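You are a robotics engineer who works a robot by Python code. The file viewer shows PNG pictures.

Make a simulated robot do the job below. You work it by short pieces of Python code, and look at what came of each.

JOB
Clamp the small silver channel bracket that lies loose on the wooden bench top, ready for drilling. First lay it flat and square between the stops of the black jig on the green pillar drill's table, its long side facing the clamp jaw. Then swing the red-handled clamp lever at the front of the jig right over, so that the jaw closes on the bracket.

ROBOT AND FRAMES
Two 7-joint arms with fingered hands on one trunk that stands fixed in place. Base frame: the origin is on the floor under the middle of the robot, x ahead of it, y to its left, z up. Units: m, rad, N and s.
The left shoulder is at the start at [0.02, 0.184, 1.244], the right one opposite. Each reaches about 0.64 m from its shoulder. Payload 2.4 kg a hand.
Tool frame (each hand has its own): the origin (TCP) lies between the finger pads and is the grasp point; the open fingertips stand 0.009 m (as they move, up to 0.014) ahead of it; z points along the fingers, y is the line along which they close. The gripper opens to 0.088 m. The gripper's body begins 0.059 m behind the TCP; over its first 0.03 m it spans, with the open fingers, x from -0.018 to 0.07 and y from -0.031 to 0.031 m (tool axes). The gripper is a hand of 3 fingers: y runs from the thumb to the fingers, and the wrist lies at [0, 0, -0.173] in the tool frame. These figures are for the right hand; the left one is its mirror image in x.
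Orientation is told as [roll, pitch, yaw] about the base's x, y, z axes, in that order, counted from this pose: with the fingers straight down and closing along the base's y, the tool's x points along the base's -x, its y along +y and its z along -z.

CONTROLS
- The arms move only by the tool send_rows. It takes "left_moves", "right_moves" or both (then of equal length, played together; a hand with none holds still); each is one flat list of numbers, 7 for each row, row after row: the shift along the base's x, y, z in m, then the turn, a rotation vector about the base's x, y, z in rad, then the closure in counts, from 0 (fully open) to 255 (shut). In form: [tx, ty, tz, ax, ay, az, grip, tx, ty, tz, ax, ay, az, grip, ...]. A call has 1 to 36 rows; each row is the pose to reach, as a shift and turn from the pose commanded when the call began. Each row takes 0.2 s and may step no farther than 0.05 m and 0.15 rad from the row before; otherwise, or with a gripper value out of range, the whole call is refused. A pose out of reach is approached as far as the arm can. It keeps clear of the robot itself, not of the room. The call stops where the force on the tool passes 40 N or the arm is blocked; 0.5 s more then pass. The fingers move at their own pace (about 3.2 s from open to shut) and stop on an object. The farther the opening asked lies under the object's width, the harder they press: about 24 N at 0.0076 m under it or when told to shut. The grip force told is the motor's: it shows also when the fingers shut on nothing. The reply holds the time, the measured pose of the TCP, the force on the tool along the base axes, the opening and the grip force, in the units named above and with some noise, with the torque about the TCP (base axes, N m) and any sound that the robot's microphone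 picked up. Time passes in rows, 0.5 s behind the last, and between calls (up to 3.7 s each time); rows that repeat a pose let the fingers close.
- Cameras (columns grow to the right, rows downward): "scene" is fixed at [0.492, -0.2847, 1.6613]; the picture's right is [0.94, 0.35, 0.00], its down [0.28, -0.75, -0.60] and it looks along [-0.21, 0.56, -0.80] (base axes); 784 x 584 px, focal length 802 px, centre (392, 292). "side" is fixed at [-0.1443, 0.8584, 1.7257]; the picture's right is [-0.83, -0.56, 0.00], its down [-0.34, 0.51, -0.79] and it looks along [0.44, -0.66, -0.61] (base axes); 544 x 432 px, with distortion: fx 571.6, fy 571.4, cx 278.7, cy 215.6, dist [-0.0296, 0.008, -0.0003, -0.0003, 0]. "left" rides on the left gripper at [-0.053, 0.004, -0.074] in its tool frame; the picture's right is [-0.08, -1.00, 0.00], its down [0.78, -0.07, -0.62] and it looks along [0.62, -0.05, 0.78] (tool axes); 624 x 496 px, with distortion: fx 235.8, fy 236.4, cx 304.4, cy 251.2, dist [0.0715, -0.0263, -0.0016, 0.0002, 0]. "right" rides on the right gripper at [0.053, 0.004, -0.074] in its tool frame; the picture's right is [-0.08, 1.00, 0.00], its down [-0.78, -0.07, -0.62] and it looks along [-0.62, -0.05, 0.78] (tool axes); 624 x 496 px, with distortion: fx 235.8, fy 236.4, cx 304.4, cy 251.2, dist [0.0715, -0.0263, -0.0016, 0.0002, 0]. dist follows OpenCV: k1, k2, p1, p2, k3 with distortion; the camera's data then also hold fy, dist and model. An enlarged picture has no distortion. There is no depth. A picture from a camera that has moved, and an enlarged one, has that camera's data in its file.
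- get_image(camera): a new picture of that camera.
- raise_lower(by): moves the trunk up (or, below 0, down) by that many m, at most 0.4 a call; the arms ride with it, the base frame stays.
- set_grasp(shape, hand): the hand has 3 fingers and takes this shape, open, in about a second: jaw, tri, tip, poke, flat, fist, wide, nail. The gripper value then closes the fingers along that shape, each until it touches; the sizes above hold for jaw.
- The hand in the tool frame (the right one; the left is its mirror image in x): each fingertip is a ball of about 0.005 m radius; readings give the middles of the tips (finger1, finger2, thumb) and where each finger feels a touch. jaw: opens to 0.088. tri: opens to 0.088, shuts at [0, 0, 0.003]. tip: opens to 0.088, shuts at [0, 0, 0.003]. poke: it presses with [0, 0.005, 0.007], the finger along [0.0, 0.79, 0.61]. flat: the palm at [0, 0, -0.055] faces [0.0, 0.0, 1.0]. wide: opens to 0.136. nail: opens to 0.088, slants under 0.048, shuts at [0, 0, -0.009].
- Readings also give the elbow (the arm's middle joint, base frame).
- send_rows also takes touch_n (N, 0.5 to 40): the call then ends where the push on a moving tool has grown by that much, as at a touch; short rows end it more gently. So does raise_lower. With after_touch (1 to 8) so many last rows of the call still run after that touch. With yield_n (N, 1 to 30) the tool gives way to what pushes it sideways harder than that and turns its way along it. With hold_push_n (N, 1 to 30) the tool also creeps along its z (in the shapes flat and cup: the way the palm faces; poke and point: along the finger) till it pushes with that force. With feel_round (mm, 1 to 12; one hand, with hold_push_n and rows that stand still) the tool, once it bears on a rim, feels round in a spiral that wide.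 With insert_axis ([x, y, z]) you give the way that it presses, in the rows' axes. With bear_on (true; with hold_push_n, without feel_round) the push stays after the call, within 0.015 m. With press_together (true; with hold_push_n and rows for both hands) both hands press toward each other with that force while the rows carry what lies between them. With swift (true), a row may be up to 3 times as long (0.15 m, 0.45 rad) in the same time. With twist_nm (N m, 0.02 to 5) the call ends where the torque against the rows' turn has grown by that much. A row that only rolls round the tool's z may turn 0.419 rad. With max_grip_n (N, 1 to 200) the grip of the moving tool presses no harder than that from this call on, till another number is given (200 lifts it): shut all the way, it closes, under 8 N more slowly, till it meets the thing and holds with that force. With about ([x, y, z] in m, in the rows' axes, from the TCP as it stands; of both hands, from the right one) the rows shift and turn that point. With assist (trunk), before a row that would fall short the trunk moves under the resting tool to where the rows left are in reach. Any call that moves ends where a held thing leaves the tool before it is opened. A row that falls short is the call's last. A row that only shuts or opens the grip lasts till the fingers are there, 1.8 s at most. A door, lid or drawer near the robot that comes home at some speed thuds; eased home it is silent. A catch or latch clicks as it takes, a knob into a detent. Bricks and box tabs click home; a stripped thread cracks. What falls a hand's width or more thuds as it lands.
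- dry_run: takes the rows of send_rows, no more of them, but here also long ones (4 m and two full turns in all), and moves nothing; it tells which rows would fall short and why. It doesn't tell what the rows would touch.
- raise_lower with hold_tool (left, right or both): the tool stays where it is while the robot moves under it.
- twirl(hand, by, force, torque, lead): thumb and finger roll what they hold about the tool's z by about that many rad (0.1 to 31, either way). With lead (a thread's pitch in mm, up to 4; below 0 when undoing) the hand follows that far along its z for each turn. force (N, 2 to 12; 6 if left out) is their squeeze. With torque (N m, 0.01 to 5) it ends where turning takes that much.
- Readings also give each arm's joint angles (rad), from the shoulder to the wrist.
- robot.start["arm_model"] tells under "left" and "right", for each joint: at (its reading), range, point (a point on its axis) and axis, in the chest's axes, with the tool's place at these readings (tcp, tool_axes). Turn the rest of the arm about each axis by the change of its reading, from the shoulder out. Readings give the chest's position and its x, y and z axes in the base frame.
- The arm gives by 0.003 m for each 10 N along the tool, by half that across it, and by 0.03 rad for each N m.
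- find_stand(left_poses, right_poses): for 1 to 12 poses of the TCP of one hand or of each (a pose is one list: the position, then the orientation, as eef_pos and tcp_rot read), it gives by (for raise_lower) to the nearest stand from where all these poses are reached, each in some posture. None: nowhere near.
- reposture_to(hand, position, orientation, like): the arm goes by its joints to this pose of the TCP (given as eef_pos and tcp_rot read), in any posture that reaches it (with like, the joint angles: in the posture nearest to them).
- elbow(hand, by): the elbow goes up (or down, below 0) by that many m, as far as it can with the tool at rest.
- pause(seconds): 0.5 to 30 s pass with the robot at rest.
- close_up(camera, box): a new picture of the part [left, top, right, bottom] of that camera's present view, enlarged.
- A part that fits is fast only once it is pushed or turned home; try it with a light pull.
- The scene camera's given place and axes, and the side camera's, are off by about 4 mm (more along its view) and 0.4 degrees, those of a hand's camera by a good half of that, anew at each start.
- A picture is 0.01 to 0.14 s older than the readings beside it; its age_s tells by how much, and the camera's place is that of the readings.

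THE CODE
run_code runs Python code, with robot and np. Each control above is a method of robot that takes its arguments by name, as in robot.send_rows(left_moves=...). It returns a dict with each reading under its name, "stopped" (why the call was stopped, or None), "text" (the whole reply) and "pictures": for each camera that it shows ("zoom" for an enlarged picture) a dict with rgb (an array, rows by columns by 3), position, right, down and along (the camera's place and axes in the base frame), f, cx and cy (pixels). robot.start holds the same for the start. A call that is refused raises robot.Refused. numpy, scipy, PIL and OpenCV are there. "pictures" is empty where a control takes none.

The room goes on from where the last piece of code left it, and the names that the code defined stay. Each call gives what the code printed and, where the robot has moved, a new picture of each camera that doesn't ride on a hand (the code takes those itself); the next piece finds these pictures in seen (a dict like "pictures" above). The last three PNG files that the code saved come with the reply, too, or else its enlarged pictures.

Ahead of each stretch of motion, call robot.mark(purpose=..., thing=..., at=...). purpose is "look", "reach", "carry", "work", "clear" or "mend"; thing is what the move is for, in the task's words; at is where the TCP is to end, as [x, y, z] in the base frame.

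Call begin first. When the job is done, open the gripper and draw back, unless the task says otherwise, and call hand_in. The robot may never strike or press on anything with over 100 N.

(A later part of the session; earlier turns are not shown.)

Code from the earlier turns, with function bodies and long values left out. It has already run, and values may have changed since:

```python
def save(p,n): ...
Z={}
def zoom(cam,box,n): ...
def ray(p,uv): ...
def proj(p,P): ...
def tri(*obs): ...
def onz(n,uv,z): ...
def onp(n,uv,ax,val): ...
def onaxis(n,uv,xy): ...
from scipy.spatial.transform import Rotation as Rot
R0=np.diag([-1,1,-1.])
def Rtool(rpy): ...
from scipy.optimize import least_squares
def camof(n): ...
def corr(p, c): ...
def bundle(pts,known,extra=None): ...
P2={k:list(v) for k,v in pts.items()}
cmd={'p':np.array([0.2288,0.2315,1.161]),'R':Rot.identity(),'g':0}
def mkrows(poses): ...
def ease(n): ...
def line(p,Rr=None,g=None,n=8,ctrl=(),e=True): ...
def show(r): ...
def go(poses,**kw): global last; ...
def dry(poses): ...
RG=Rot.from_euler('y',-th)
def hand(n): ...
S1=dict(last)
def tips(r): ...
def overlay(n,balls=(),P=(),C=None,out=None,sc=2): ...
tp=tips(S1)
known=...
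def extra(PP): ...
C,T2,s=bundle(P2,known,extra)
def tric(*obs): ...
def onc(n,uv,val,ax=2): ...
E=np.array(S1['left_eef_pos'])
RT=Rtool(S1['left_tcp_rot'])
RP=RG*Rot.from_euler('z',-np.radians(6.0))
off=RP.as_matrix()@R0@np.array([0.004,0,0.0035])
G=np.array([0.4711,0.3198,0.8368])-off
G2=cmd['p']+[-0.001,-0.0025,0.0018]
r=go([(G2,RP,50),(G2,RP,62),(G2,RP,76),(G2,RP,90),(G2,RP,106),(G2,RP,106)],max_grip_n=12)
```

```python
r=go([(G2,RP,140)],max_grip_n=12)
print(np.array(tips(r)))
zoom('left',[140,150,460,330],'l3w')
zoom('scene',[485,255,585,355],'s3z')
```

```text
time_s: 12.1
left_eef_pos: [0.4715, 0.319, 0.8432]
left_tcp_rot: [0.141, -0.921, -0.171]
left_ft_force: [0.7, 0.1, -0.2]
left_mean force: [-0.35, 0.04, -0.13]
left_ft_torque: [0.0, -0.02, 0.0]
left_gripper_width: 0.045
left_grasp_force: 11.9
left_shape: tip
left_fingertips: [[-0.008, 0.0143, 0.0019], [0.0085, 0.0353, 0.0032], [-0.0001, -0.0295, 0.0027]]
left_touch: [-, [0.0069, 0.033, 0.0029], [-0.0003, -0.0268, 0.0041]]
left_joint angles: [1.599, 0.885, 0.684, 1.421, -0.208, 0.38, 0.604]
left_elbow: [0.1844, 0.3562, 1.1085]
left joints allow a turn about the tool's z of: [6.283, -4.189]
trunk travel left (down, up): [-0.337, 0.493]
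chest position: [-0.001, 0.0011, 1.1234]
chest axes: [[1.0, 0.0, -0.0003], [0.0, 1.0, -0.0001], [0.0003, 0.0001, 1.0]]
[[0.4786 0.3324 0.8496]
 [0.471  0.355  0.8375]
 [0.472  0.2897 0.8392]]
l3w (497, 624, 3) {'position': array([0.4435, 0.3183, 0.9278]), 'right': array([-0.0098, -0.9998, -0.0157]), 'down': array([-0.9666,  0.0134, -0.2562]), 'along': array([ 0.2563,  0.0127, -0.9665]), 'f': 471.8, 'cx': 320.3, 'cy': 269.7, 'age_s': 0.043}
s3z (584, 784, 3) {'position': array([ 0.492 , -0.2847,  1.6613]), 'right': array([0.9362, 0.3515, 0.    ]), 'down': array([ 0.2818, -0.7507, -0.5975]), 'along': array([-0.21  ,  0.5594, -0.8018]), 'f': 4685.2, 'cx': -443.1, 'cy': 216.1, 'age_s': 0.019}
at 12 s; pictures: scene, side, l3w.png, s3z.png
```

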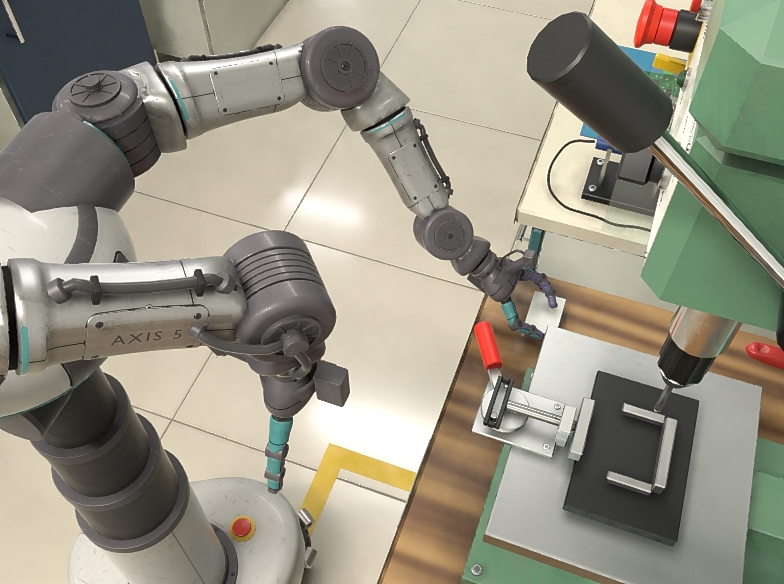

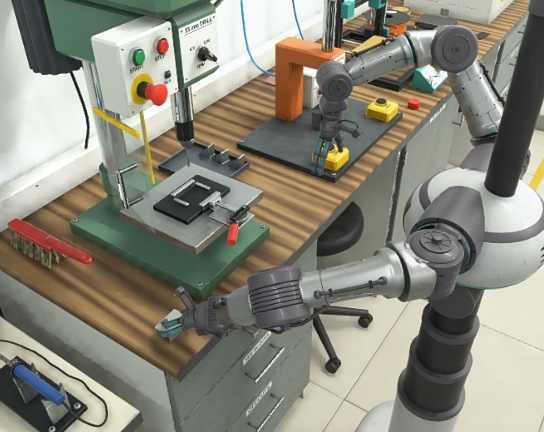

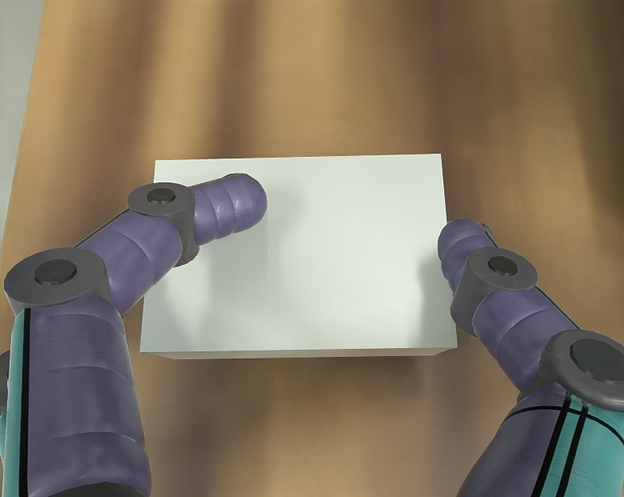

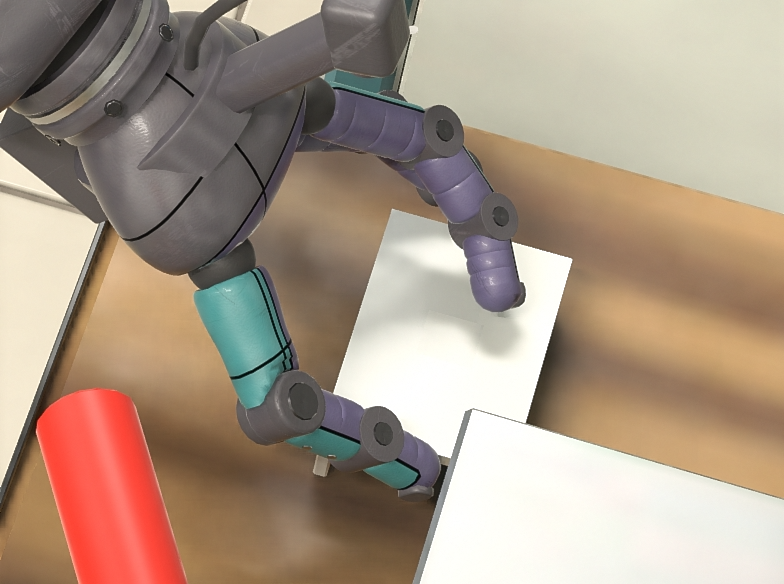

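```python
S3=dict(last)
robot.mark(purpose='carry',thing='small silver channel bracket',at=[0.589,0.096,0.997])
r=go(line(G2+[-0.003,-0.001,0.025],n=4))
S4=dict(r)
zoom('left',[140,150,460,330],'l4w')
zoom('scene',[485,245,585,345],'s4z')
zoom('side',[140,284,210,340],'d4z');
```

```text
time_s: 13.2
left_eef_pos: [0.4674, 0.3175, 0.868]
left_tcp_rot: [0.139, -0.921, -0.171]
left_ft_force: [0.5, 0.2, -0.7]
left_ft_torque: [-0.01, 0.0, 0.01]
left_gripper_width: 0.0447
left_grasp_force: 11.9
left_shape: tip
left_fingertips: [[-0.0086, 0.0127, 0.0008], [0.0085, 0.0353, 0.0032], [-0.0001, -0.0295, 0.0027]]
left_touch: [-, [0.0072, 0.0335, 0.0031], [-0.0003, -0.0268, 0.003]]
left_joint angles: [1.747, 0.904, 0.586, 1.525, -0.112, 0.394, 0.541]
left_elbow: [0.1814, 0.3628, 1.1309]
left joints allow a turn about the tool's z of: [6.283, -4.189]
trunk travel left (down, up): [-0.337, 0.493]
chest position: [-0.001, 0.001, 1.1234]
chest axes: [[1.0, 0.0, -0.0003], [0.0, 1.0, -0.0001], [0.0003, 0.0001, 1.0]]
l4w (497, 624, 3) {'position': array([0.4416, 0.3164, 0.9547]), 'right': array([-0.0096, -0.9998, -0.0162]), 'down': array([-0.9669,  0.0134, -0.2549]), 'along': array([ 0.2552,  0.0132, -0.9668]), 'f': 471.8, 'cx': 320.3, 'cy': 269.7, 'age_s': 0.039}
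s4z (584, 784, 3) {'position': array([ 0.492 , -0.2847,  1.6613]), 'right': array([0.9362, 0.3515, 0.    ]), 'down': array([ 0.2818, -0.7507, -0.5975]), 'along': array([-0.21  ,  0.5594, -0.8018]), 'f': 4685.2, 'cx': -443.1, 'cy': 274.5, 'age_s': 0.015}
d4z (435, 544, 3) {'position': array([-0.1443,  0.8584,  1.7257]), 'right': array([-0.8312, -0.556 ,  0.    ]), 'down': array([-0.3396,  0.5077, -0.7917]), 'along': array([ 0.4402, -0.6581, -0.6109]), 'f': 4413.8, 'cx': 1074.7, 'cy': -528.7, 'age_s': 0.025}
at 13 s; pictures: scene, side, l4w.png, s4z.png, d4z.png
```

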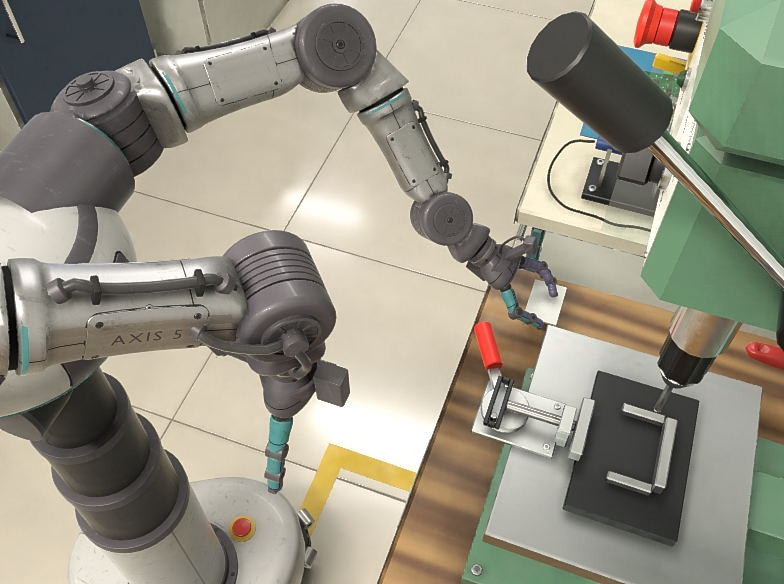

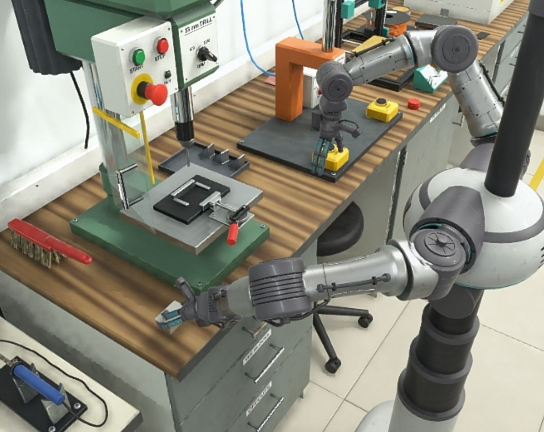

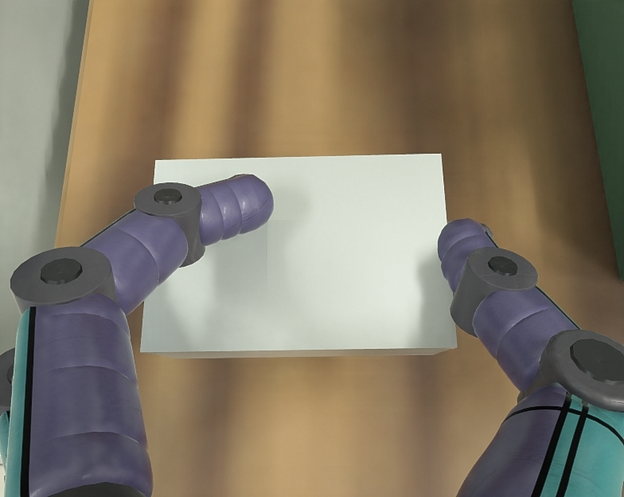

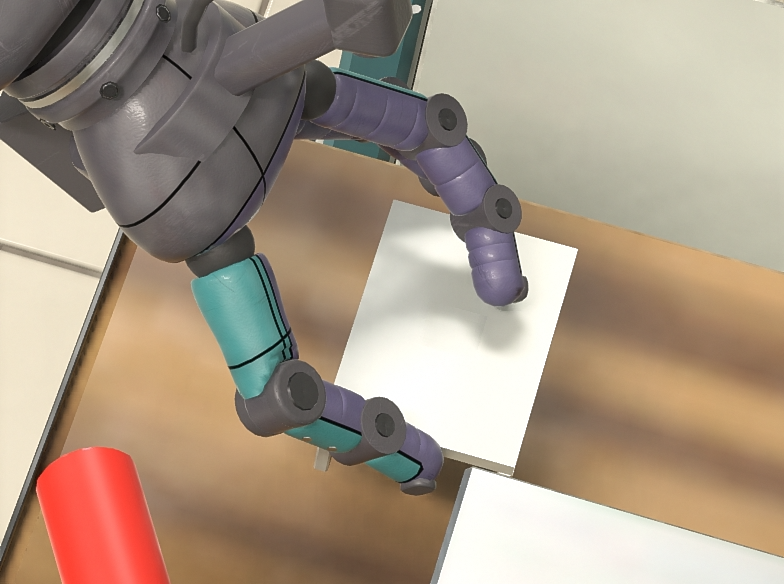

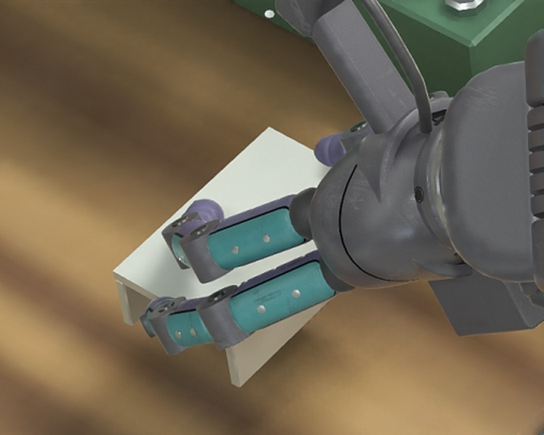

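```python
E=np.array(S4['left_eef_pos'])
cs={}
for k,o in {'+x+y':(('l4w',(155,159.5)),('s4z',(578,248)),('d4z',(113,272))),'+x-y':(('l4w',(441,153.5)),('s4z',(514,467)),('d4z',(269,127))),'-x+y':(('l4w',(140,351.5)),('s4z',(393,200)))}.items():
    P,e=tric(*o);cs[k]=P;print(k,P-E,e)
print('centre top rel',(cs['+x-y']+cs['-x+y'])/2-E)
from scipy.interpolate import CubicSpline
def spline(wps,n,Rr=None,g=None):
    W=np.array([cmd['p']]+[np.array(w) for w in wps]); d=np.r_[0,np.cumsum(np.linalg.norm(np.diff(W,axis=0),axis=1))]
    cs=CubicSpline(d/d[-1],W,bc_type='natural')
    Rr=cmd['R'] if Rr is None else Rr; g=cmd['g'] if g is None else g
    rv=(Rr*cmd['R'].inv()).as_rotvec()
    return [(cs(s),Rot.from_rotvec(rv*s)*cmd['R'],cmd['g']+(g-cmd['g'])*s) for s in ease(n)]
path=spline([(0.462,0.313,0.95),(0.463,0.287,1.015),(0.478,0.22,1.039),(0.523,0.14,1.039),(0.570,0.098,1.032)],22)
print(np.array([p[0] for p in path]))
d=dry(path)
if 'every row is in reach' in d['text']:
    r=go(path); S5=dict(r)
    zoom('left',[140,110,460,350],'l5w')
    zoom('scene',[540,330,720,510],'s5z')
    zoom('side',[150,120,260,230],'d5z');
```

```text
+x+y [ 0.0205  0.0335 -0.0028] [0.001  0.0003 0.0007]
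+x-y [ 0.0207 -0.0267 -0.0022] [0.0008 0.0004 0.0005]
-x+y [-0.0194  0.0328 -0.0025] [0.0006 0.0006]
centre top rel [ 0.0006  0.003  -0.0023]
[[0.468  0.3176 0.871 ]
 [0.4674 0.3175 0.8774]
 [0.4665 0.3174 0.8876]
 [0.4653 0.3171 0.9012]
 [0.4639 0.3163 0.9178]
 [0.4626 0.3146 0.9374]
 [0.4616 0.3114 0.9596]
 [0.4613 0.3054 0.9833]
 [0.462  0.2949 1.0054]
 [0.4644 0.2778 1.0223]
 [0.4688 0.2547 1.0325]
 [0.4753 0.2288 1.0379]
 [0.4839 0.2038 1.0404]
 [0.4944 0.1811 1.0412]
 [0.5063 0.1613 1.0408]
 [0.5192 0.1444 1.0395]
 [0.5323 0.1304 1.0378]
 [0.5445 0.1191 1.036 ]
 [0.555  0.1101 1.0344]
 [0.5631 0.1036 1.0331]
 [0.5682 0.0994 1.0323]
 [0.57   0.098  1.032 ]]
every row is in reach
left fingertips at the last pose, as now bent (base frame): [[0.575, 0.11, 1.039], [0.568, 0.133, 1.026], [0.569, 0.068, 1.027]]
time_s: 18.1
left_eef_pos: [0.5685, 0.0988, 1.0315]
left_tcp_rot: [0.141, -0.921, -0.173]
left_ft_force: [0.0, 0.0, -0.1]
left_ft_torque: [0.03, 0.01, -0.01]
left_gripper_width: 0.0447
left_grasp_force: 12.6
left_shape: tip
left_fingertips: [[-0.0086, 0.0127, 0.0008], [0.0085, 0.0353, 0.0032], [-0.0001, -0.0295, 0.0027]]
left_touch: [-, [0.0075, 0.0332, 0.0026], [-0.0003, -0.027, 0.0027]]
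left_joint angles: [2.114, -0.414, -0.305, 1.108, 0.892, -0.171, 1.075]
left_elbow: [0.224, 0.0936, 1.2149]
left joints allow a turn about the tool's z of: [5.76, -1.92]
trunk travel left (down, up): [-0.337, 0.493]
chest position: [-0.001, 0.0009, 1.1234]
chest axes: [[1.0, 0.0, -0.0003], [0.0, 1.0, 0.0], [0.0003, 0.0, 1.0]]
l5w (497, 624, 3) {'position': array([0.5409, 0.0971, 1.1173]), 'right': array([-0.0091, -0.9998, -0.0163]), 'down': array([-0.9662,  0.0129, -0.2574]), 'along': array([ 0.2576,  0.0135, -0.9662]), 'f': 472.1, 'cx': 320.3, 'cy': 288.2, 'age_s': 0.038}
s5z (584, 784, 3) {'position': array([ 0.492 , -0.2847,  1.6613]), 'right': array([0.9362, 0.3515, 0.    ]), 'down': array([ 0.2818, -0.7507, -0.5975]), 'along': array([-0.21  ,  0.5594, -0.8018]), 'f': 2602.9, 'cx': -380.2, 'cy': -123.3, 'age_s': 0.047}
d5z (435, 544, 3) {'position': array([-0.1443,  0.8584,  1.7257]), 'right': array([-0.8312, -0.556 ,  0.    ]), 'down': array([-0.3396,  0.5077, -0.7917]), 'along': array([ 0.4402, -0.6581, -0.6109]), 'f': 2257.0, 'cx': 563.4, 'cy': 378.1, 'age_s': 0.023}
at 18 s; pictures: scene, side, l5w.png, s5z.png, d5z.png
```

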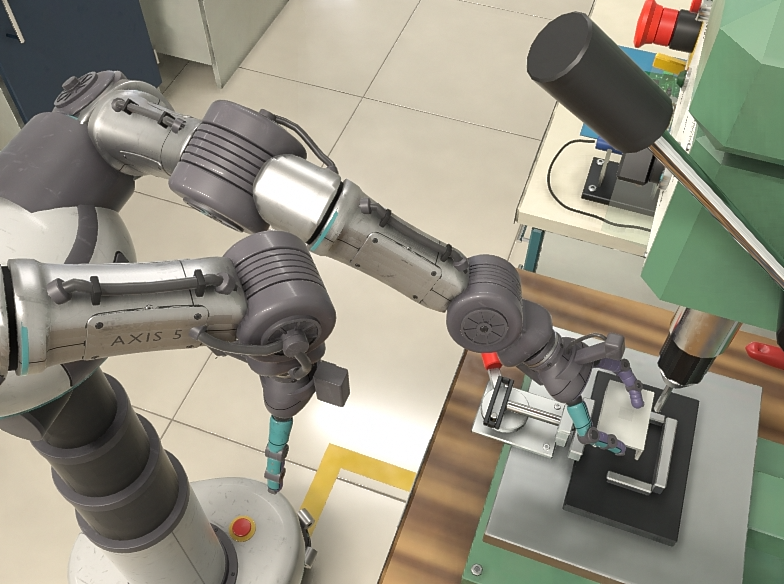

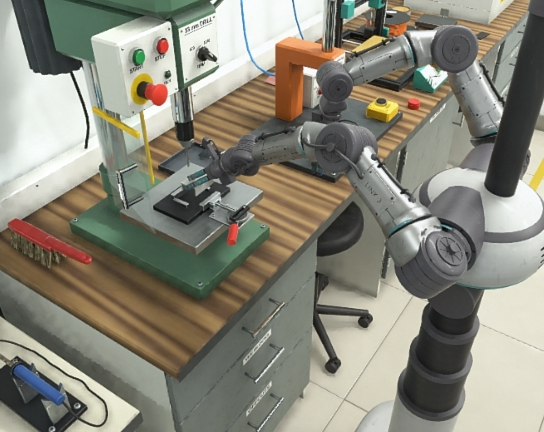

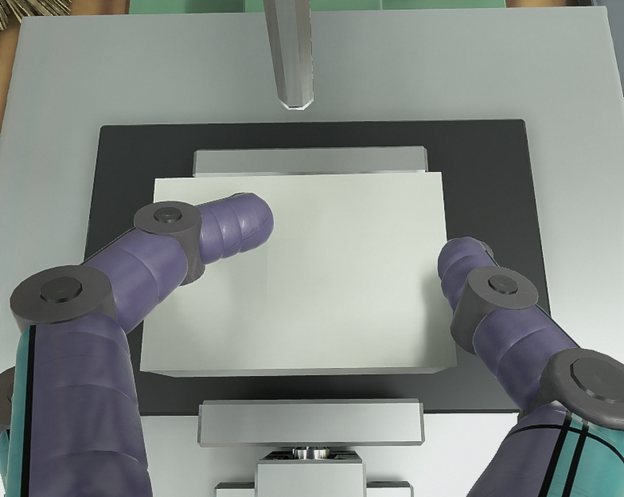

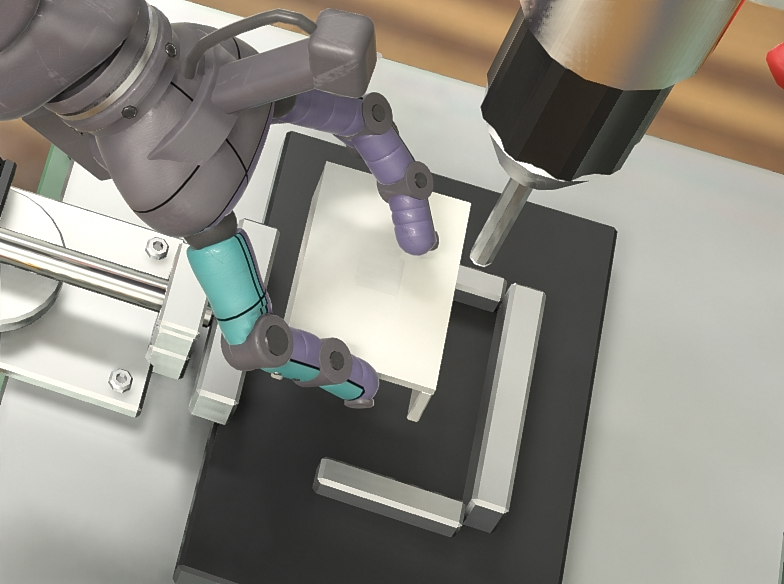

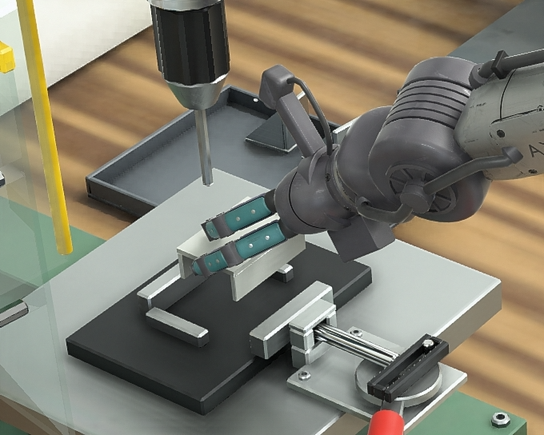

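```python
E=np.array(S5['left_eef_pos'])
cs={}
for k,o in {'+x+y':(('l5w',(155,178)),('s5z',(471,204)),('d5z',(177,248))),'+x-y':(('l5w',(441,172)),('s5z',(435,390))),'-x+y':(('l5w',(140,370)),('s5z',(327,162))),
 'jig+x+y':(('l5w',(101,125)),('s5z',(616,229)),('d5z',(66,340))),'jig+x-y':(('l5w',(524,120)),('s_stop',(525,558))),
 'back+x+y':(('l5w',(196,150)),('s5z',(544,293)),('d5z',(138,291))),'back+x-y':(('l5w',(425,147)),('s5z',(505,507))),
 'jaw+x+y':(('l5w',(203,402)),('s5z',(277,229)),('d5z',(250,332))),'jaw+x-y':(('l5w',(419,400)),('s5z',(234,400)),('d5z',(318,281))),
 'bit':(('l5w',(295,104)),('s5z',(480,262)),('d5z',(208,183)))}.items():
    P,e=tric(*o);cs[k]=P;print(k,P,P-E,e)
print('bracket centre',(cs['+x-y']+cs['-x+y'])/2)
for k,uv in {'+x+y':(155,178),'+x-y':(441,172),'-x+y':(140,370),'-x-y':(456,366)}.items():print('hand only',k,onc('l5w',uv,E[2]-.003))
for k,uv in {'back+y':(193.5,152),'back-y':(427,149),'jaw+y':(200,405),'jaw-y':(422,402)}.items():print('hand only',k,onc('l5w',uv,.9885))
print('cam front',onc('s5z',(376,45),E[1],1),'chuck',onc('s5z',(482,108),.099,1),onc('s5z',(497,160),.099,1))
zoom('scene',[600,455,675,505],'s5r');zoom('side',[160,180,205,212],'d5l');
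dry([(cmd['p']+[.018,-.002,-.02],RP,140),(cmd['p']+[.021,-.002,-.036],RP,140)]);
```

```text
+x+y [0.5884 0.1309 1.0287] [ 0.0199  0.0321 -0.0028] [0.0006 0.0006 0.0003]
+x-y [0.589  0.0712 1.028 ] [ 0.0205 -0.0276 -0.0035] [0.0002 0.0002]
-x+y [0.5487 0.1321 1.0259] [-0.0198  0.0333 -0.0056] [0.0004 0.0004]
jig+x+y [0.6394 0.1742 0.9725] [ 0.0709  0.0754 -0.059 ] [0.0006 0.0005 0.0003]
jig+x-y [0.6394 0.0256 0.9722] [ 0.0709 -0.0732 -0.0593] [0.0006 0.0006]
back+x+y [0.6189 0.1345 0.9898] [ 0.0504  0.0357 -0.0417] [0.0008 0.0006 0.0004]
back+x-y [0.6188 0.0649 0.989 ] [ 0.0503 -0.0339 -0.0425] [0.0002 0.0002]
jaw+x+y [0.543  0.1287 0.9894] [-0.0255  0.0299 -0.0421] [0.0001 0.0001 0.    ]
jaw+x-y [0.5426 0.0709 0.9892] [-0.0259 -0.0279 -0.0423] [0.0007 0.     0.0007]
bit [0.59   0.0995 1.0519] [0.0215 0.0007 0.0204] [0.0015 0.0008 0.0011]
bracket centre [0.5688 0.1017 1.027 ]
hand only +x+y [0.5881 0.1315 1.0285]
hand only +x-y [0.5885 0.0713 1.0285]
hand only -x+y [0.548  0.1311 1.0285]
hand only -x-y [0.5482 0.0715 1.0285]
hand only back+y [0.6184 0.1363 0.9885]
hand only back-y [0.6182 0.0642 0.9885]
hand only jaw+y [0.5423 0.1299 0.9885]
hand only jaw-y [0.5425 0.0705 0.9885]
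cam front [0.5446 0.0988 1.1324] chuck [0.5735 0.099  1.1192] [0.5823 0.099  1.0994]
s5r (584, 784, 3) {'position': array([ 0.492 , -0.2847,  1.6613]), 'right': array([0.9362, 0.3515, 0.    ]), 'down': array([ 0.2818, -0.7507, -0.5975]), 'along': array([-0.21  ,  0.5594, -0.8018]), 'f': 8386.3, 'cx': -2174.3, 'cy': -1673.2, 'age_s': 0.047}
d5l (435, 544, 3) {'position': array([-0.1443,  0.8584,  1.7257]), 'right': array([-0.8312, -0.556 ,  0.    ]), 'down': array([-0.3396,  0.5077, -0.7917]), 'along': array([ 0.4402, -0.6581, -0.6109]), 'f': 6894.1, 'cx': 1432.8, 'cy': 454.3, 'age_s': 0.023}
every row is in reach
left fingertips at the last pose, as now bent (base frame): [[0.596, 0.108, 1.003], [0.589, 0.131, 0.99], [0.59, 0.066, 0.991]]
at 18 s; pictures: scene, side, s5r.png, d5l.png
```

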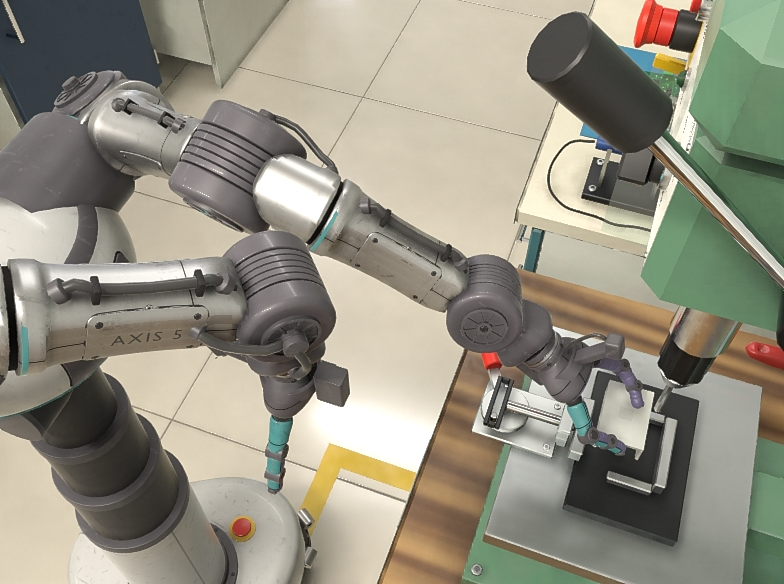

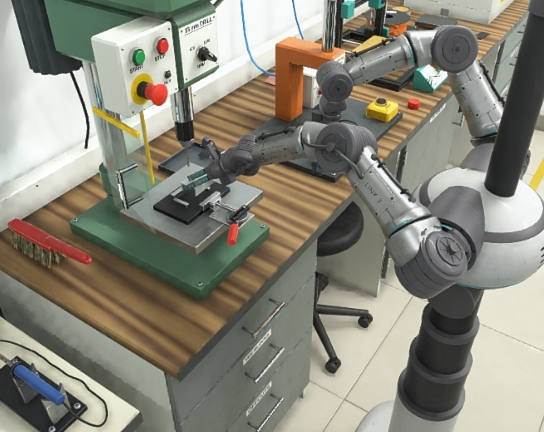

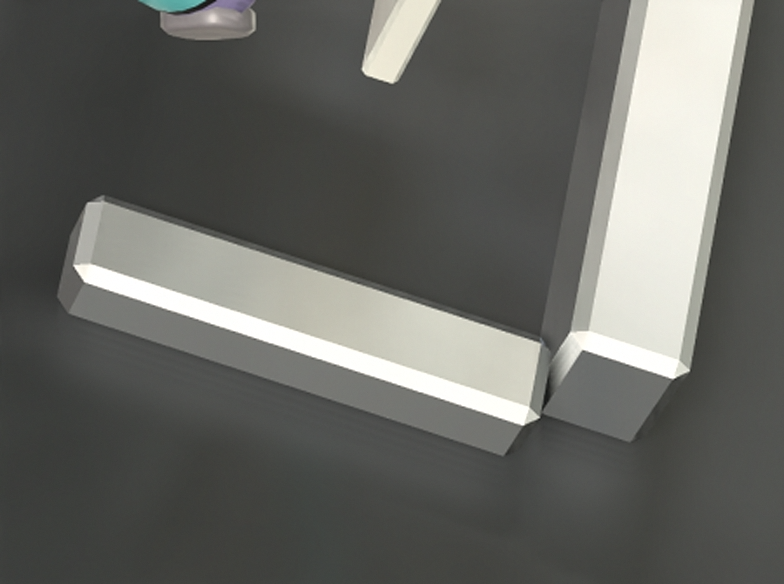

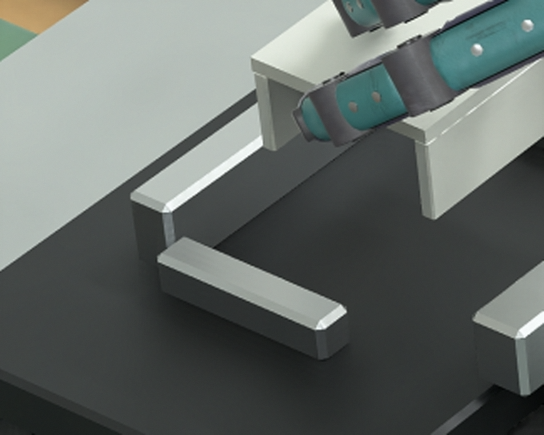

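```python
p0=cmd['p'].copy()
r=go(line(p0+[.018,-.0015,-.022],n=7,ctrl=[p0+[.013,-.0015,-.009]]),touch_n=4)
S6=dict(r)
zoom('left',[140,110,460,350],'l6w')
zoom('scene',[570,370,700,510],'s6z')
zoom('side',[155,160,225,216],'d6z');
```

```text
time_s: 19.9
left_eef_pos: [0.5866, 0.097, 1.0089]
left_tcp_rot: [0.141, -0.921, -0.171]
left_ft_force: [-0.8, 0.3, 0.2]
left_ft_torque: [-0.01, -0.02, 0.01]
left_gripper_width: 0.0447
left_grasp_force: 11.7
left_shape: tip
left_fingertips: [[-0.0086, 0.0127, 0.0008], [0.0085, 0.0353, 0.0032], [-0.0001, -0.0295, 0.0027]]
left_touch: [-, [0.0072, 0.0331, 0.0027], [0.0011, -0.0272, 0.0026]]
left_joint angles: [1.937, -0.422, -0.463, 0.901, 0.878, -0.237, 1.196]
left_elbow: [0.2362, 0.0967, 1.1819]
left joints allow a turn about the tool's z of: [5.585, -1.745]
trunk travel left (down, up): [-0.337, 0.493]
chest position: [-0.001, 0.0009, 1.1234]
chest axes: [[1.0, 0.0, -0.0003], [0.0, 1.0, 0.0], [0.0003, 0.0, 1.0]]
l6w (497, 624, 3) {'position': array([0.5599, 0.0958, 1.0957]), 'right': array([-0.0087, -0.9998, -0.0161]), 'down': array([-0.9668,  0.0125, -0.2552]), 'along': array([ 0.2554,  0.0133, -0.9667]), 'f': 472.1, 'cx': 320.3, 'cy': 288.2, 'age_s': 0.02}
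s6z (584, 784, 3) {'position': array([ 0.492 , -0.2847,  1.6613]), 'right': array([0.9362, 0.3515, 0.    ]), 'down': array([ 0.2818, -0.7507, -0.5975]), 'along': array([-0.21  ,  0.5594, -0.8018]), 'f': 3346.6, 'cx': -621.7, 'cy': -325.4, 'age_s': 0.03}
d6z (435, 544, 3) {'position': array([-0.1443,  0.8584,  1.7257]), 'right': array([-0.8312, -0.556 ,  0.    ]), 'down': array([-0.3396,  0.5077, -0.7917]), 'along': array([ 0.4402, -0.6581, -0.6109]), 'f': 4429.6, 'cx': 960.0, 'cy': 431.7, 'age_s': 0.04}
at 20 s; pictures: scene, side, l6w.png, s6z.png, d6z.png
```

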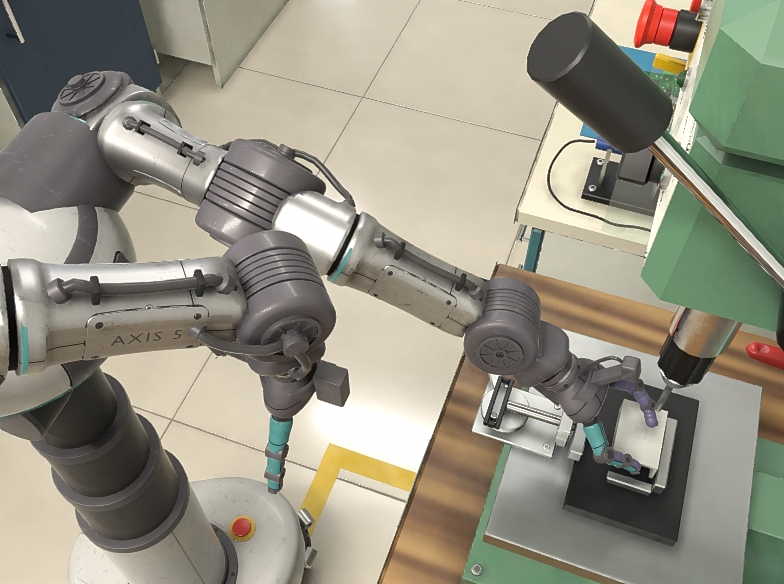

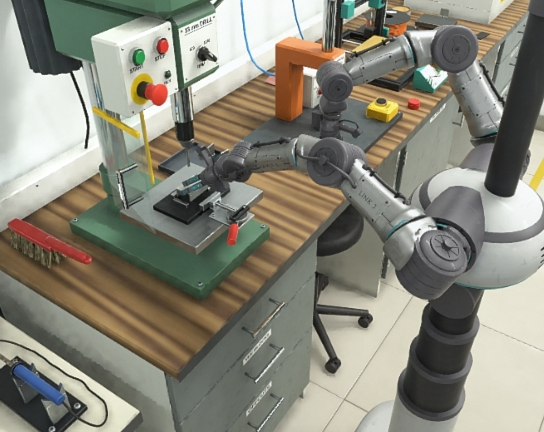

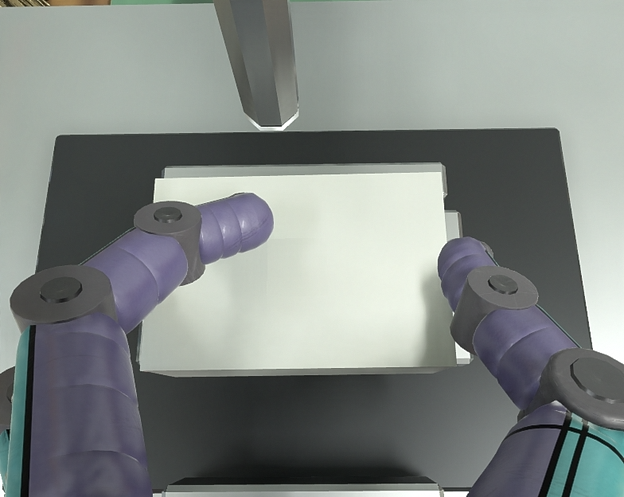

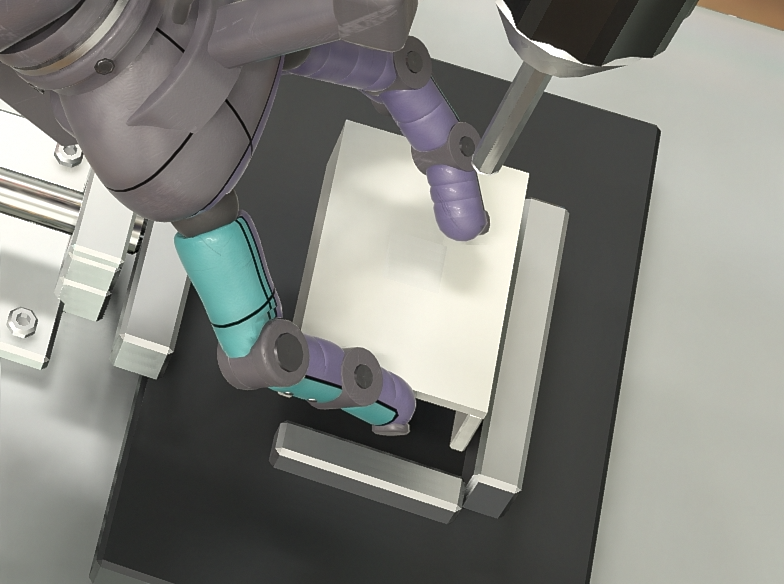

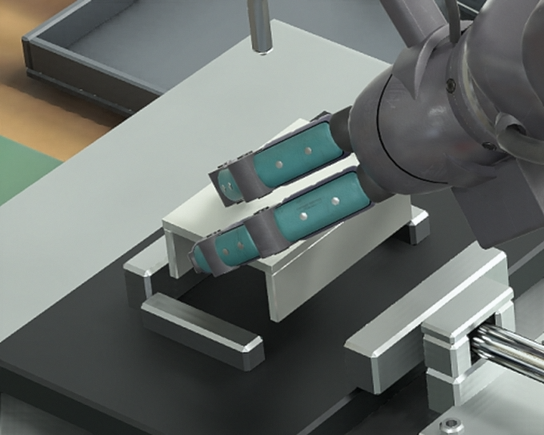

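```python
E=np.array(S6['left_eef_pos'])
for k,uv in {'+x+y':(155,178),'+x-y':(441,172),'-x+y':(139,370),'-x-y':(456,366)}.items():print('hand only',k,onc('l6w',uv,E[2]-.003))
for k,uv in {'back+y':(163.5,168),'back-y':(445,165)}.items():print('hand only',k,onc('l6w',uv,.9885))
for k,uv in {'jig+y':(56,137),'jig-y':(559,129)}.items():print('hand only',k,onc('l6w',uv,.9727))
print(tric(('l6w',(155,178)),('s6z',(529,173)),('d6z',(162,220))),tric(('l6w',(441,172)),('s6z',(486,411)),('d6z',(300,119))))
print('bottom corners',onc('d6z',(277,322),E[2]-.023),onc('s6z',(461,451),E[2]-.023))
```

```text
hand only +x+y [0.6074 0.1306 1.0059]
hand only +x-y [0.6078 0.0697 1.0059]
hand only -x+y [0.5669 0.1303 1.0059]
hand only -x-y [0.5671 0.0699 1.0059]
hand only back+y [0.6195 0.1356 0.9885]
hand only back-y [0.6192 0.0639 0.9885]
hand only jig+y [0.6393 0.1748 0.9727]
hand only jig-y [0.6393 0.025  0.9727]
(array([0.6069, 0.13  , 1.0065]), array([0.0003, 0.0002, 0.0003])) (array([0.6071, 0.07  , 1.007 ]), array([0.0002, 0.    , 0.0001]))
bottom corners [0.568  0.1288 0.9859] [0.6071 0.0703 0.9859]
at 20 s; pictures: none, as the robot has not moved
```

```python
p0=cmd['p'].copy()
ps=[(p0+[dx,-0.0002,-dz],RP,140) for dx,dz in [(0.0003,.002),(.0007,.005),(.0011,.008),(.0015,.010),(.0016,.0112),(.0016,.0122),(.0016,.0131),(.0016,.014)]]
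r=go(ps,touch_n=2.5)
S7=dict(r);print(np.array(tips(r)))
zoom('left',[140,110,460,350],'l7w')
zoom('scene',[570,370,700,510],'s7z')
zoom('side',[155,160,225,216],'d7z');
```

```text
STOPPED stopped in row 8 (left hand): the force on the tool changed by as much as was asked; the commanded pose now lies on the row's line, as far along as the tool got
time_s: 22.4
left_eef_pos: [0.5886, 0.0962, 0.9946]
left_tcp_rot: [0.144, -0.922, -0.176]
left_ft_force: [0.5, 2.1, 2.1]
left_ft_torque: [0.09, 0.02, 0.0]
left_gripper_width: 0.0312
left_grasp_force: 10.2
left_shape: tip
left_fingertips: [[-0.008, 0.012, 0.001], [0.0078, 0.024, 0.0019], [-0.0007, -0.0201, 0.0021]]
left_touch: [[-0.004, 0.011, 0.0036], [0.007, 0.0318, -0.0208], [0.0002, -0.027, -0.021]]
left_joint angles: [1.894, -0.421, -0.475, 0.876, 0.874, -0.216, 1.206]
left_elbow: [0.2391, 0.0975, 1.1712]
left joints allow a turn about the tool's z of: [5.585, -1.745]
trunk travel left (down, up): [-0.337, 0.493]
chest position: [-0.001, 0.0011, 1.1234]
chest axes: [[1.0, 0.0002, -0.0003], [-0.0002, 1.0, -0.0002], [0.0003, 0.0002, 1.0]]
stopped in row 8 (left hand): the force on the tool changed by as much as was asked; the commanded pose now lies on the row's line, as far along as the tool got
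[[0.5949 0.1073 1.0014]
 [0.5869 0.1209 0.9893]
 [0.5895 0.0761 0.9922]]
l7w (497, 624, 3) {'position': array([0.5606, 0.0947, 1.0817]), 'right': array([-0.008 , -0.9998, -0.0208]), 'down': array([-0.9667,  0.0131, -0.2557]), 'along': array([ 0.2559,  0.018 , -0.9666]), 'f': 472.1, 'cx': 320.3, 'cy': 288.2, 'age_s': 0.045}
s7z (584, 784, 3) {'position': array([ 0.492 , -0.2847,  1.6613]), 'right': array([0.9362, 0.3515, 0.    ]), 'down': array([ 0.2818, -0.7507, -0.5975]), 'along': array([-0.21  ,  0.5594, -0.8018]), 'f': 3346.6, 'cx': -621.7, 'cy': -325.4, 'age_s': 0.021}
d7z (435, 544, 3) {'position': array([-0.1443,  0.8584,  1.7257]), 'right': array([-0.8312, -0.556 ,  0.    ]), 'down': array([-0.3396,  0.5077, -0.7917]), 'along': array([ 0.4402, -0.6581, -0.6109]), 'f': 4429.6, 'cx': 960.0, 'cy': 431.7, 'age_s': 0.03}
at 22 s; pictures: scene, side, l7w.png, s7z.png, d7z.png
```

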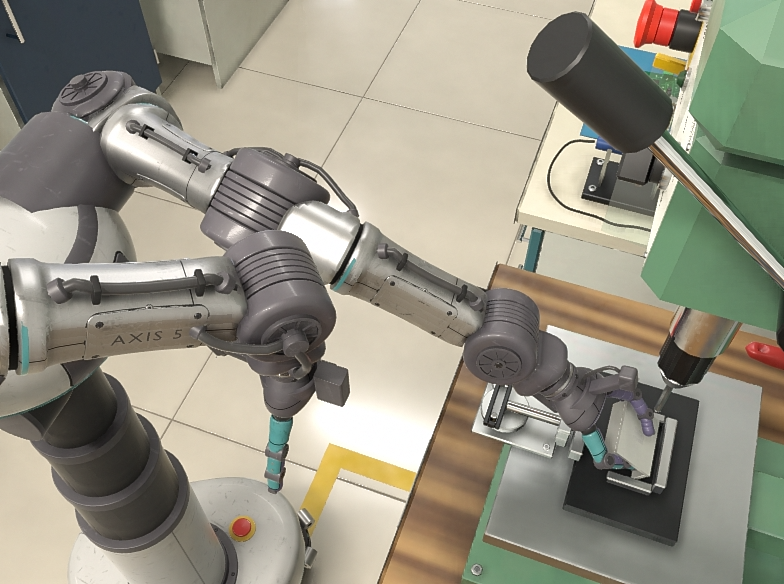

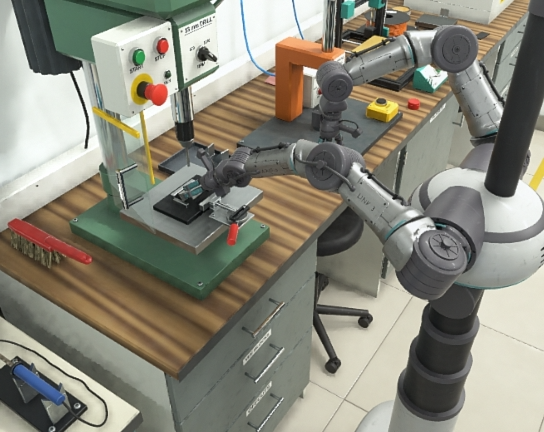

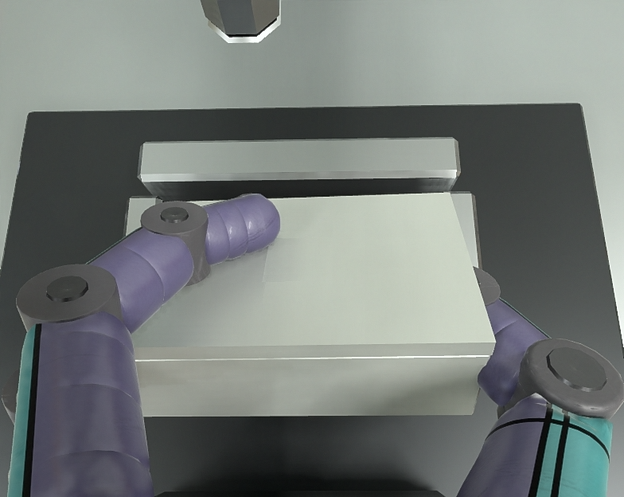

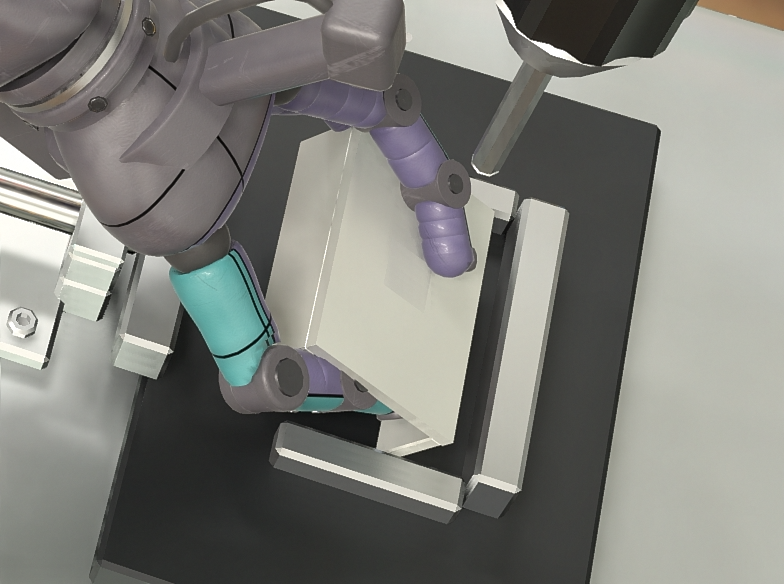

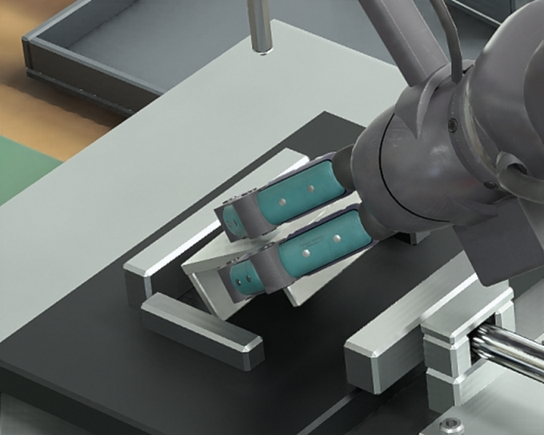

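```python
def brpts(x):
    Rm=Rot.from_rotvec(x[3:]).as_matrix()
    return lambda l: x[:3]+Rm@np.array(l)
def fitbr(obs,x0):
    def res(x):
        f=brpts(x); return np.concatenate([(proj(corr(Z[n],C[camof(n)]),f(l))-uv) for l,n,uv in obs])
    s=least_squares(res,x0,x_scale=[.001]*3+[.03]*3,loss='soft_l1');print('res',res(s.x).round(1));print('centre',s.x[:3],'rot deg',np.degrees(s.x[3:]));return s.x
obs=[((-.02,-.03,.01),'l7w',(495,342)),((-.02,-.03,.01),'s7z',(316,350)),((.02,-.03,.01),'l7w',(450,193)),((.02,-.03,.01),'s7z',(453,444)),((.02,.03,.01),'d7z',(181,264)),((.02,.03,.01),'s7z',(494,212)),((-.02,.03,-.01),'d7z',(297,306)),((-.02,.03,-.01),'s7z',(300,141)),((-.02,-.03,-.01),'l7w',(474,414))]
xb=fitbr(obs,np.array([.585,.1,.993,0,.6,0]));f=brpts(xb)
for sy in(-1,1):
  for l in [(-.02,.01),(.02,.01),(-.02,-.01),(.02,-.01)]: print(sy,l,f((l[0],sy*.03,l[1])))
print('CG',f((0,0,.0039)))
E=np.array(S7['left_eef_pos']);RT=Rtool(S7['left_tcp_rot'])
for t in S7['left_touch']:
    P=E+RT@t;print('touch',P,Rot.from_rotvec(xb[3:]).inv().apply(P-xb[:3]))
for P in tips(S7):print('tip',P,Rot.from_rotvec(xb[3:]).inv().apply(P-xb[:3]))
zoom('scene',[585,425,675,500],'s7r');zoom('side',[165,172,215,212],'d7l');
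```

```text
res [ 2.6 -1.5 -3.1 -1.6  0.1 -0.5 -2.8  0.7 -0.4  1.   0.7 -0.7  2.1  0.3  0.2  0.1 -1.4 -0.4]
centre [0.5816 0.0978 0.9933] rot deg [-1.3222 31.4444 -0.8054]
-1 (-0.02, 0.01) [0.5695 0.0684 1.013 ]
-1 (0.02, 0.01) [0.6037 0.0676 0.9921]
-1 (-0.02, -0.01) [0.5591 0.068  0.9959]
-1 (0.02, -0.01) [0.5932 0.0673 0.9751]
1 (-0.02, 0.01) [0.57   0.1284 1.0114]
1 (0.02, 0.01) [0.6041 0.1276 0.9906]
1 (-0.02, -0.01) [0.5595 0.128  0.9944]
1 (0.02, -0.01) [0.5937 0.1272 0.9735]
CG [0.5836 0.0979 0.9966]
touch [0.5945 0.1067 0.9966] [0.0091 0.0089 0.0098]
touch [0.5697 0.1285 1.0042] [-0.0165  0.0303  0.0037]
touch [0.57   0.0693 1.0047] [-0.0153 -0.0289  0.0032]
tip [0.5949 0.1073 1.0014] [0.0069 0.0093 0.0141]
tip [0.5869 0.1209 0.9893] [ 0.0062  0.0232 -0.0001]
tip [0.5895 0.0761 0.9922] [ 0.0077 -0.0216  0.0028]
s7r (584, 784, 3) {'position': array([ 0.492 , -0.2847,  1.6613]), 'right': array([0.9362, 0.3515, 0.    ]), 'down': array([ 0.2818, -0.7507, -0.5975]), 'along': array([-0.21  ,  0.5594, -0.8018]), 'f': 6247.0, 'cx': -1461.2, 'cy': -1035.6, 'age_s': 0.021}
d7l (435, 544, 3) {'position': array([-0.1443,  0.8584,  1.7257]), 'right': array([-0.8312, -0.556 ,  0.    ]), 'down': array([-0.3396,  0.5077, -0.7917]), 'along': array([ 0.4402, -0.6581, -0.6109]), 'f': 6203.3, 'cx': 1235.0, 'cy': 474.0, 'age_s': 0.03}
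at 22 s; pictures: s7r.png, d7l.png
```

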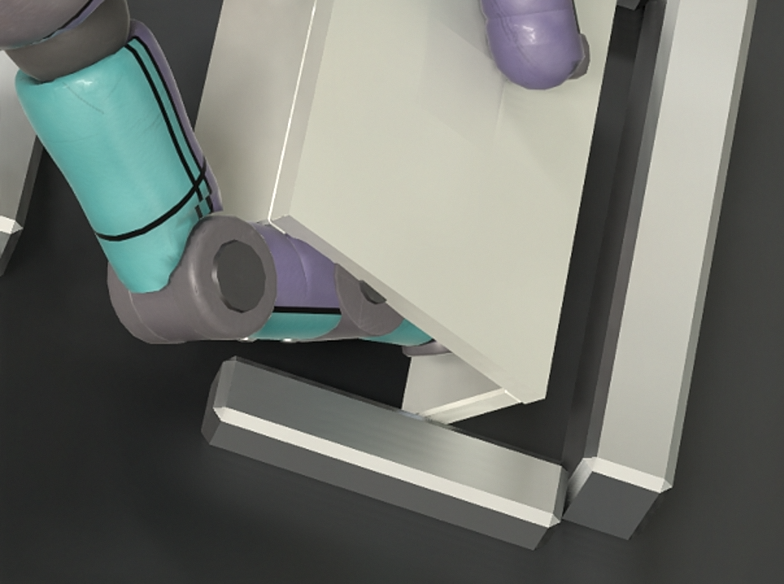

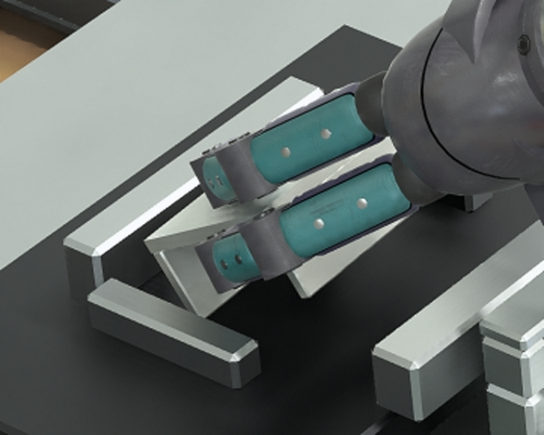

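```python
cmd['R']=RP;cmd['g']=140
p0=cmd['p'].copy();p1=p0+[.005,.0026,0.0]
robot.mark(purpose='mend',thing='small silver channel bracket',at=p1.tolist())
ps=[(p0+[.0015,.001,.0003],RP,140),(p0+[.0035,.002,.0003],RP,140),(p1,RP,140)]+[(p1,RP,g) for g in (131,122,113)]
r=go(ps)
S8=dict(r);print(np.array(tips(r)))
zoom('left',[140,110,460,350],'l8w')
zoom('scene',[570,370,700,510],'s8z')
zoom('side',[155,160,225,216],'d8z');
```

```text
time_s: 24.9
left_eef_pos: [0.5931, 0.0982, 0.9948]
left_tcp_rot: [0.14, -0.922, -0.171]
left_ft_force: [-0.1, 0.4, 0.1]
left_mean force: [0.08, 0.01, -0.33]
left_ft_torque: [0.03, -0.03, -0.05]
left_gripper_width: 0.0509
left_grasp_force: 0.0
left_shape: tip
left_fingertips: [[-0.0087, 0.0288, 0.0036], [0.0082, 0.0329, 0.0025], [-0.0004, -0.0314, 0.0027]]
left_joint angles: [1.857, -0.407, -0.52, 0.812, 0.866, -0.251, 1.241]
left_elbow: [0.2424, 0.0997, 1.1662]
left joints allow a turn about the tool's z of: [5.585, -1.745]
trunk travel left (down, up): [-0.337, 0.493]
chest position: [-0.0009, 0.0009, 1.1234]
chest axes: [[1.0, 0.0, -0.0003], [0.0, 1.0, 0.0], [0.0003, 0.0, 1.0]]
[[0.6029 0.126  1.002 ]
 [0.5922 0.1318 0.9895]
 [0.5937 0.0669 0.9909]]
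l8w (497, 624, 3) {'position': array([0.5656, 0.0982, 1.0823]), 'right': array([-0.0094, -0.9998, -0.0153]), 'down': array([-0.9666,  0.013 , -0.2558]), 'along': array([ 0.2559,  0.0125, -0.9666]), 'f': 472.1, 'cx': 320.3, 'cy': 288.2, 'age_s': 0.028}
s8z (584, 784, 3) {'position': array([ 0.492 , -0.2847,  1.6613]), 'right': array([0.9362, 0.3515, 0.    ]), 'down': array([ 0.2818, -0.7507, -0.5975]), 'along': array([-0.21  ,  0.5594, -0.8018]), 'f': 3346.6, 'cx': -621.7, 'cy': -325.4, 'age_s': 0.038}
d8z (435, 544, 3) {'position': array([-0.1443,  0.8584,  1.7257]), 'right': array([-0.8312, -0.556 ,  0.    ]), 'down': array([-0.3396,  0.5077, -0.7917]), 'along': array([ 0.4402, -0.6581, -0.6109]), 'f': 4429.6, 'cx': 960.0, 'cy': 431.7, 'age_s': 0.048}
at 25 s; pictures: scene, side, l8w.png, s8z.png, d8z.png
```

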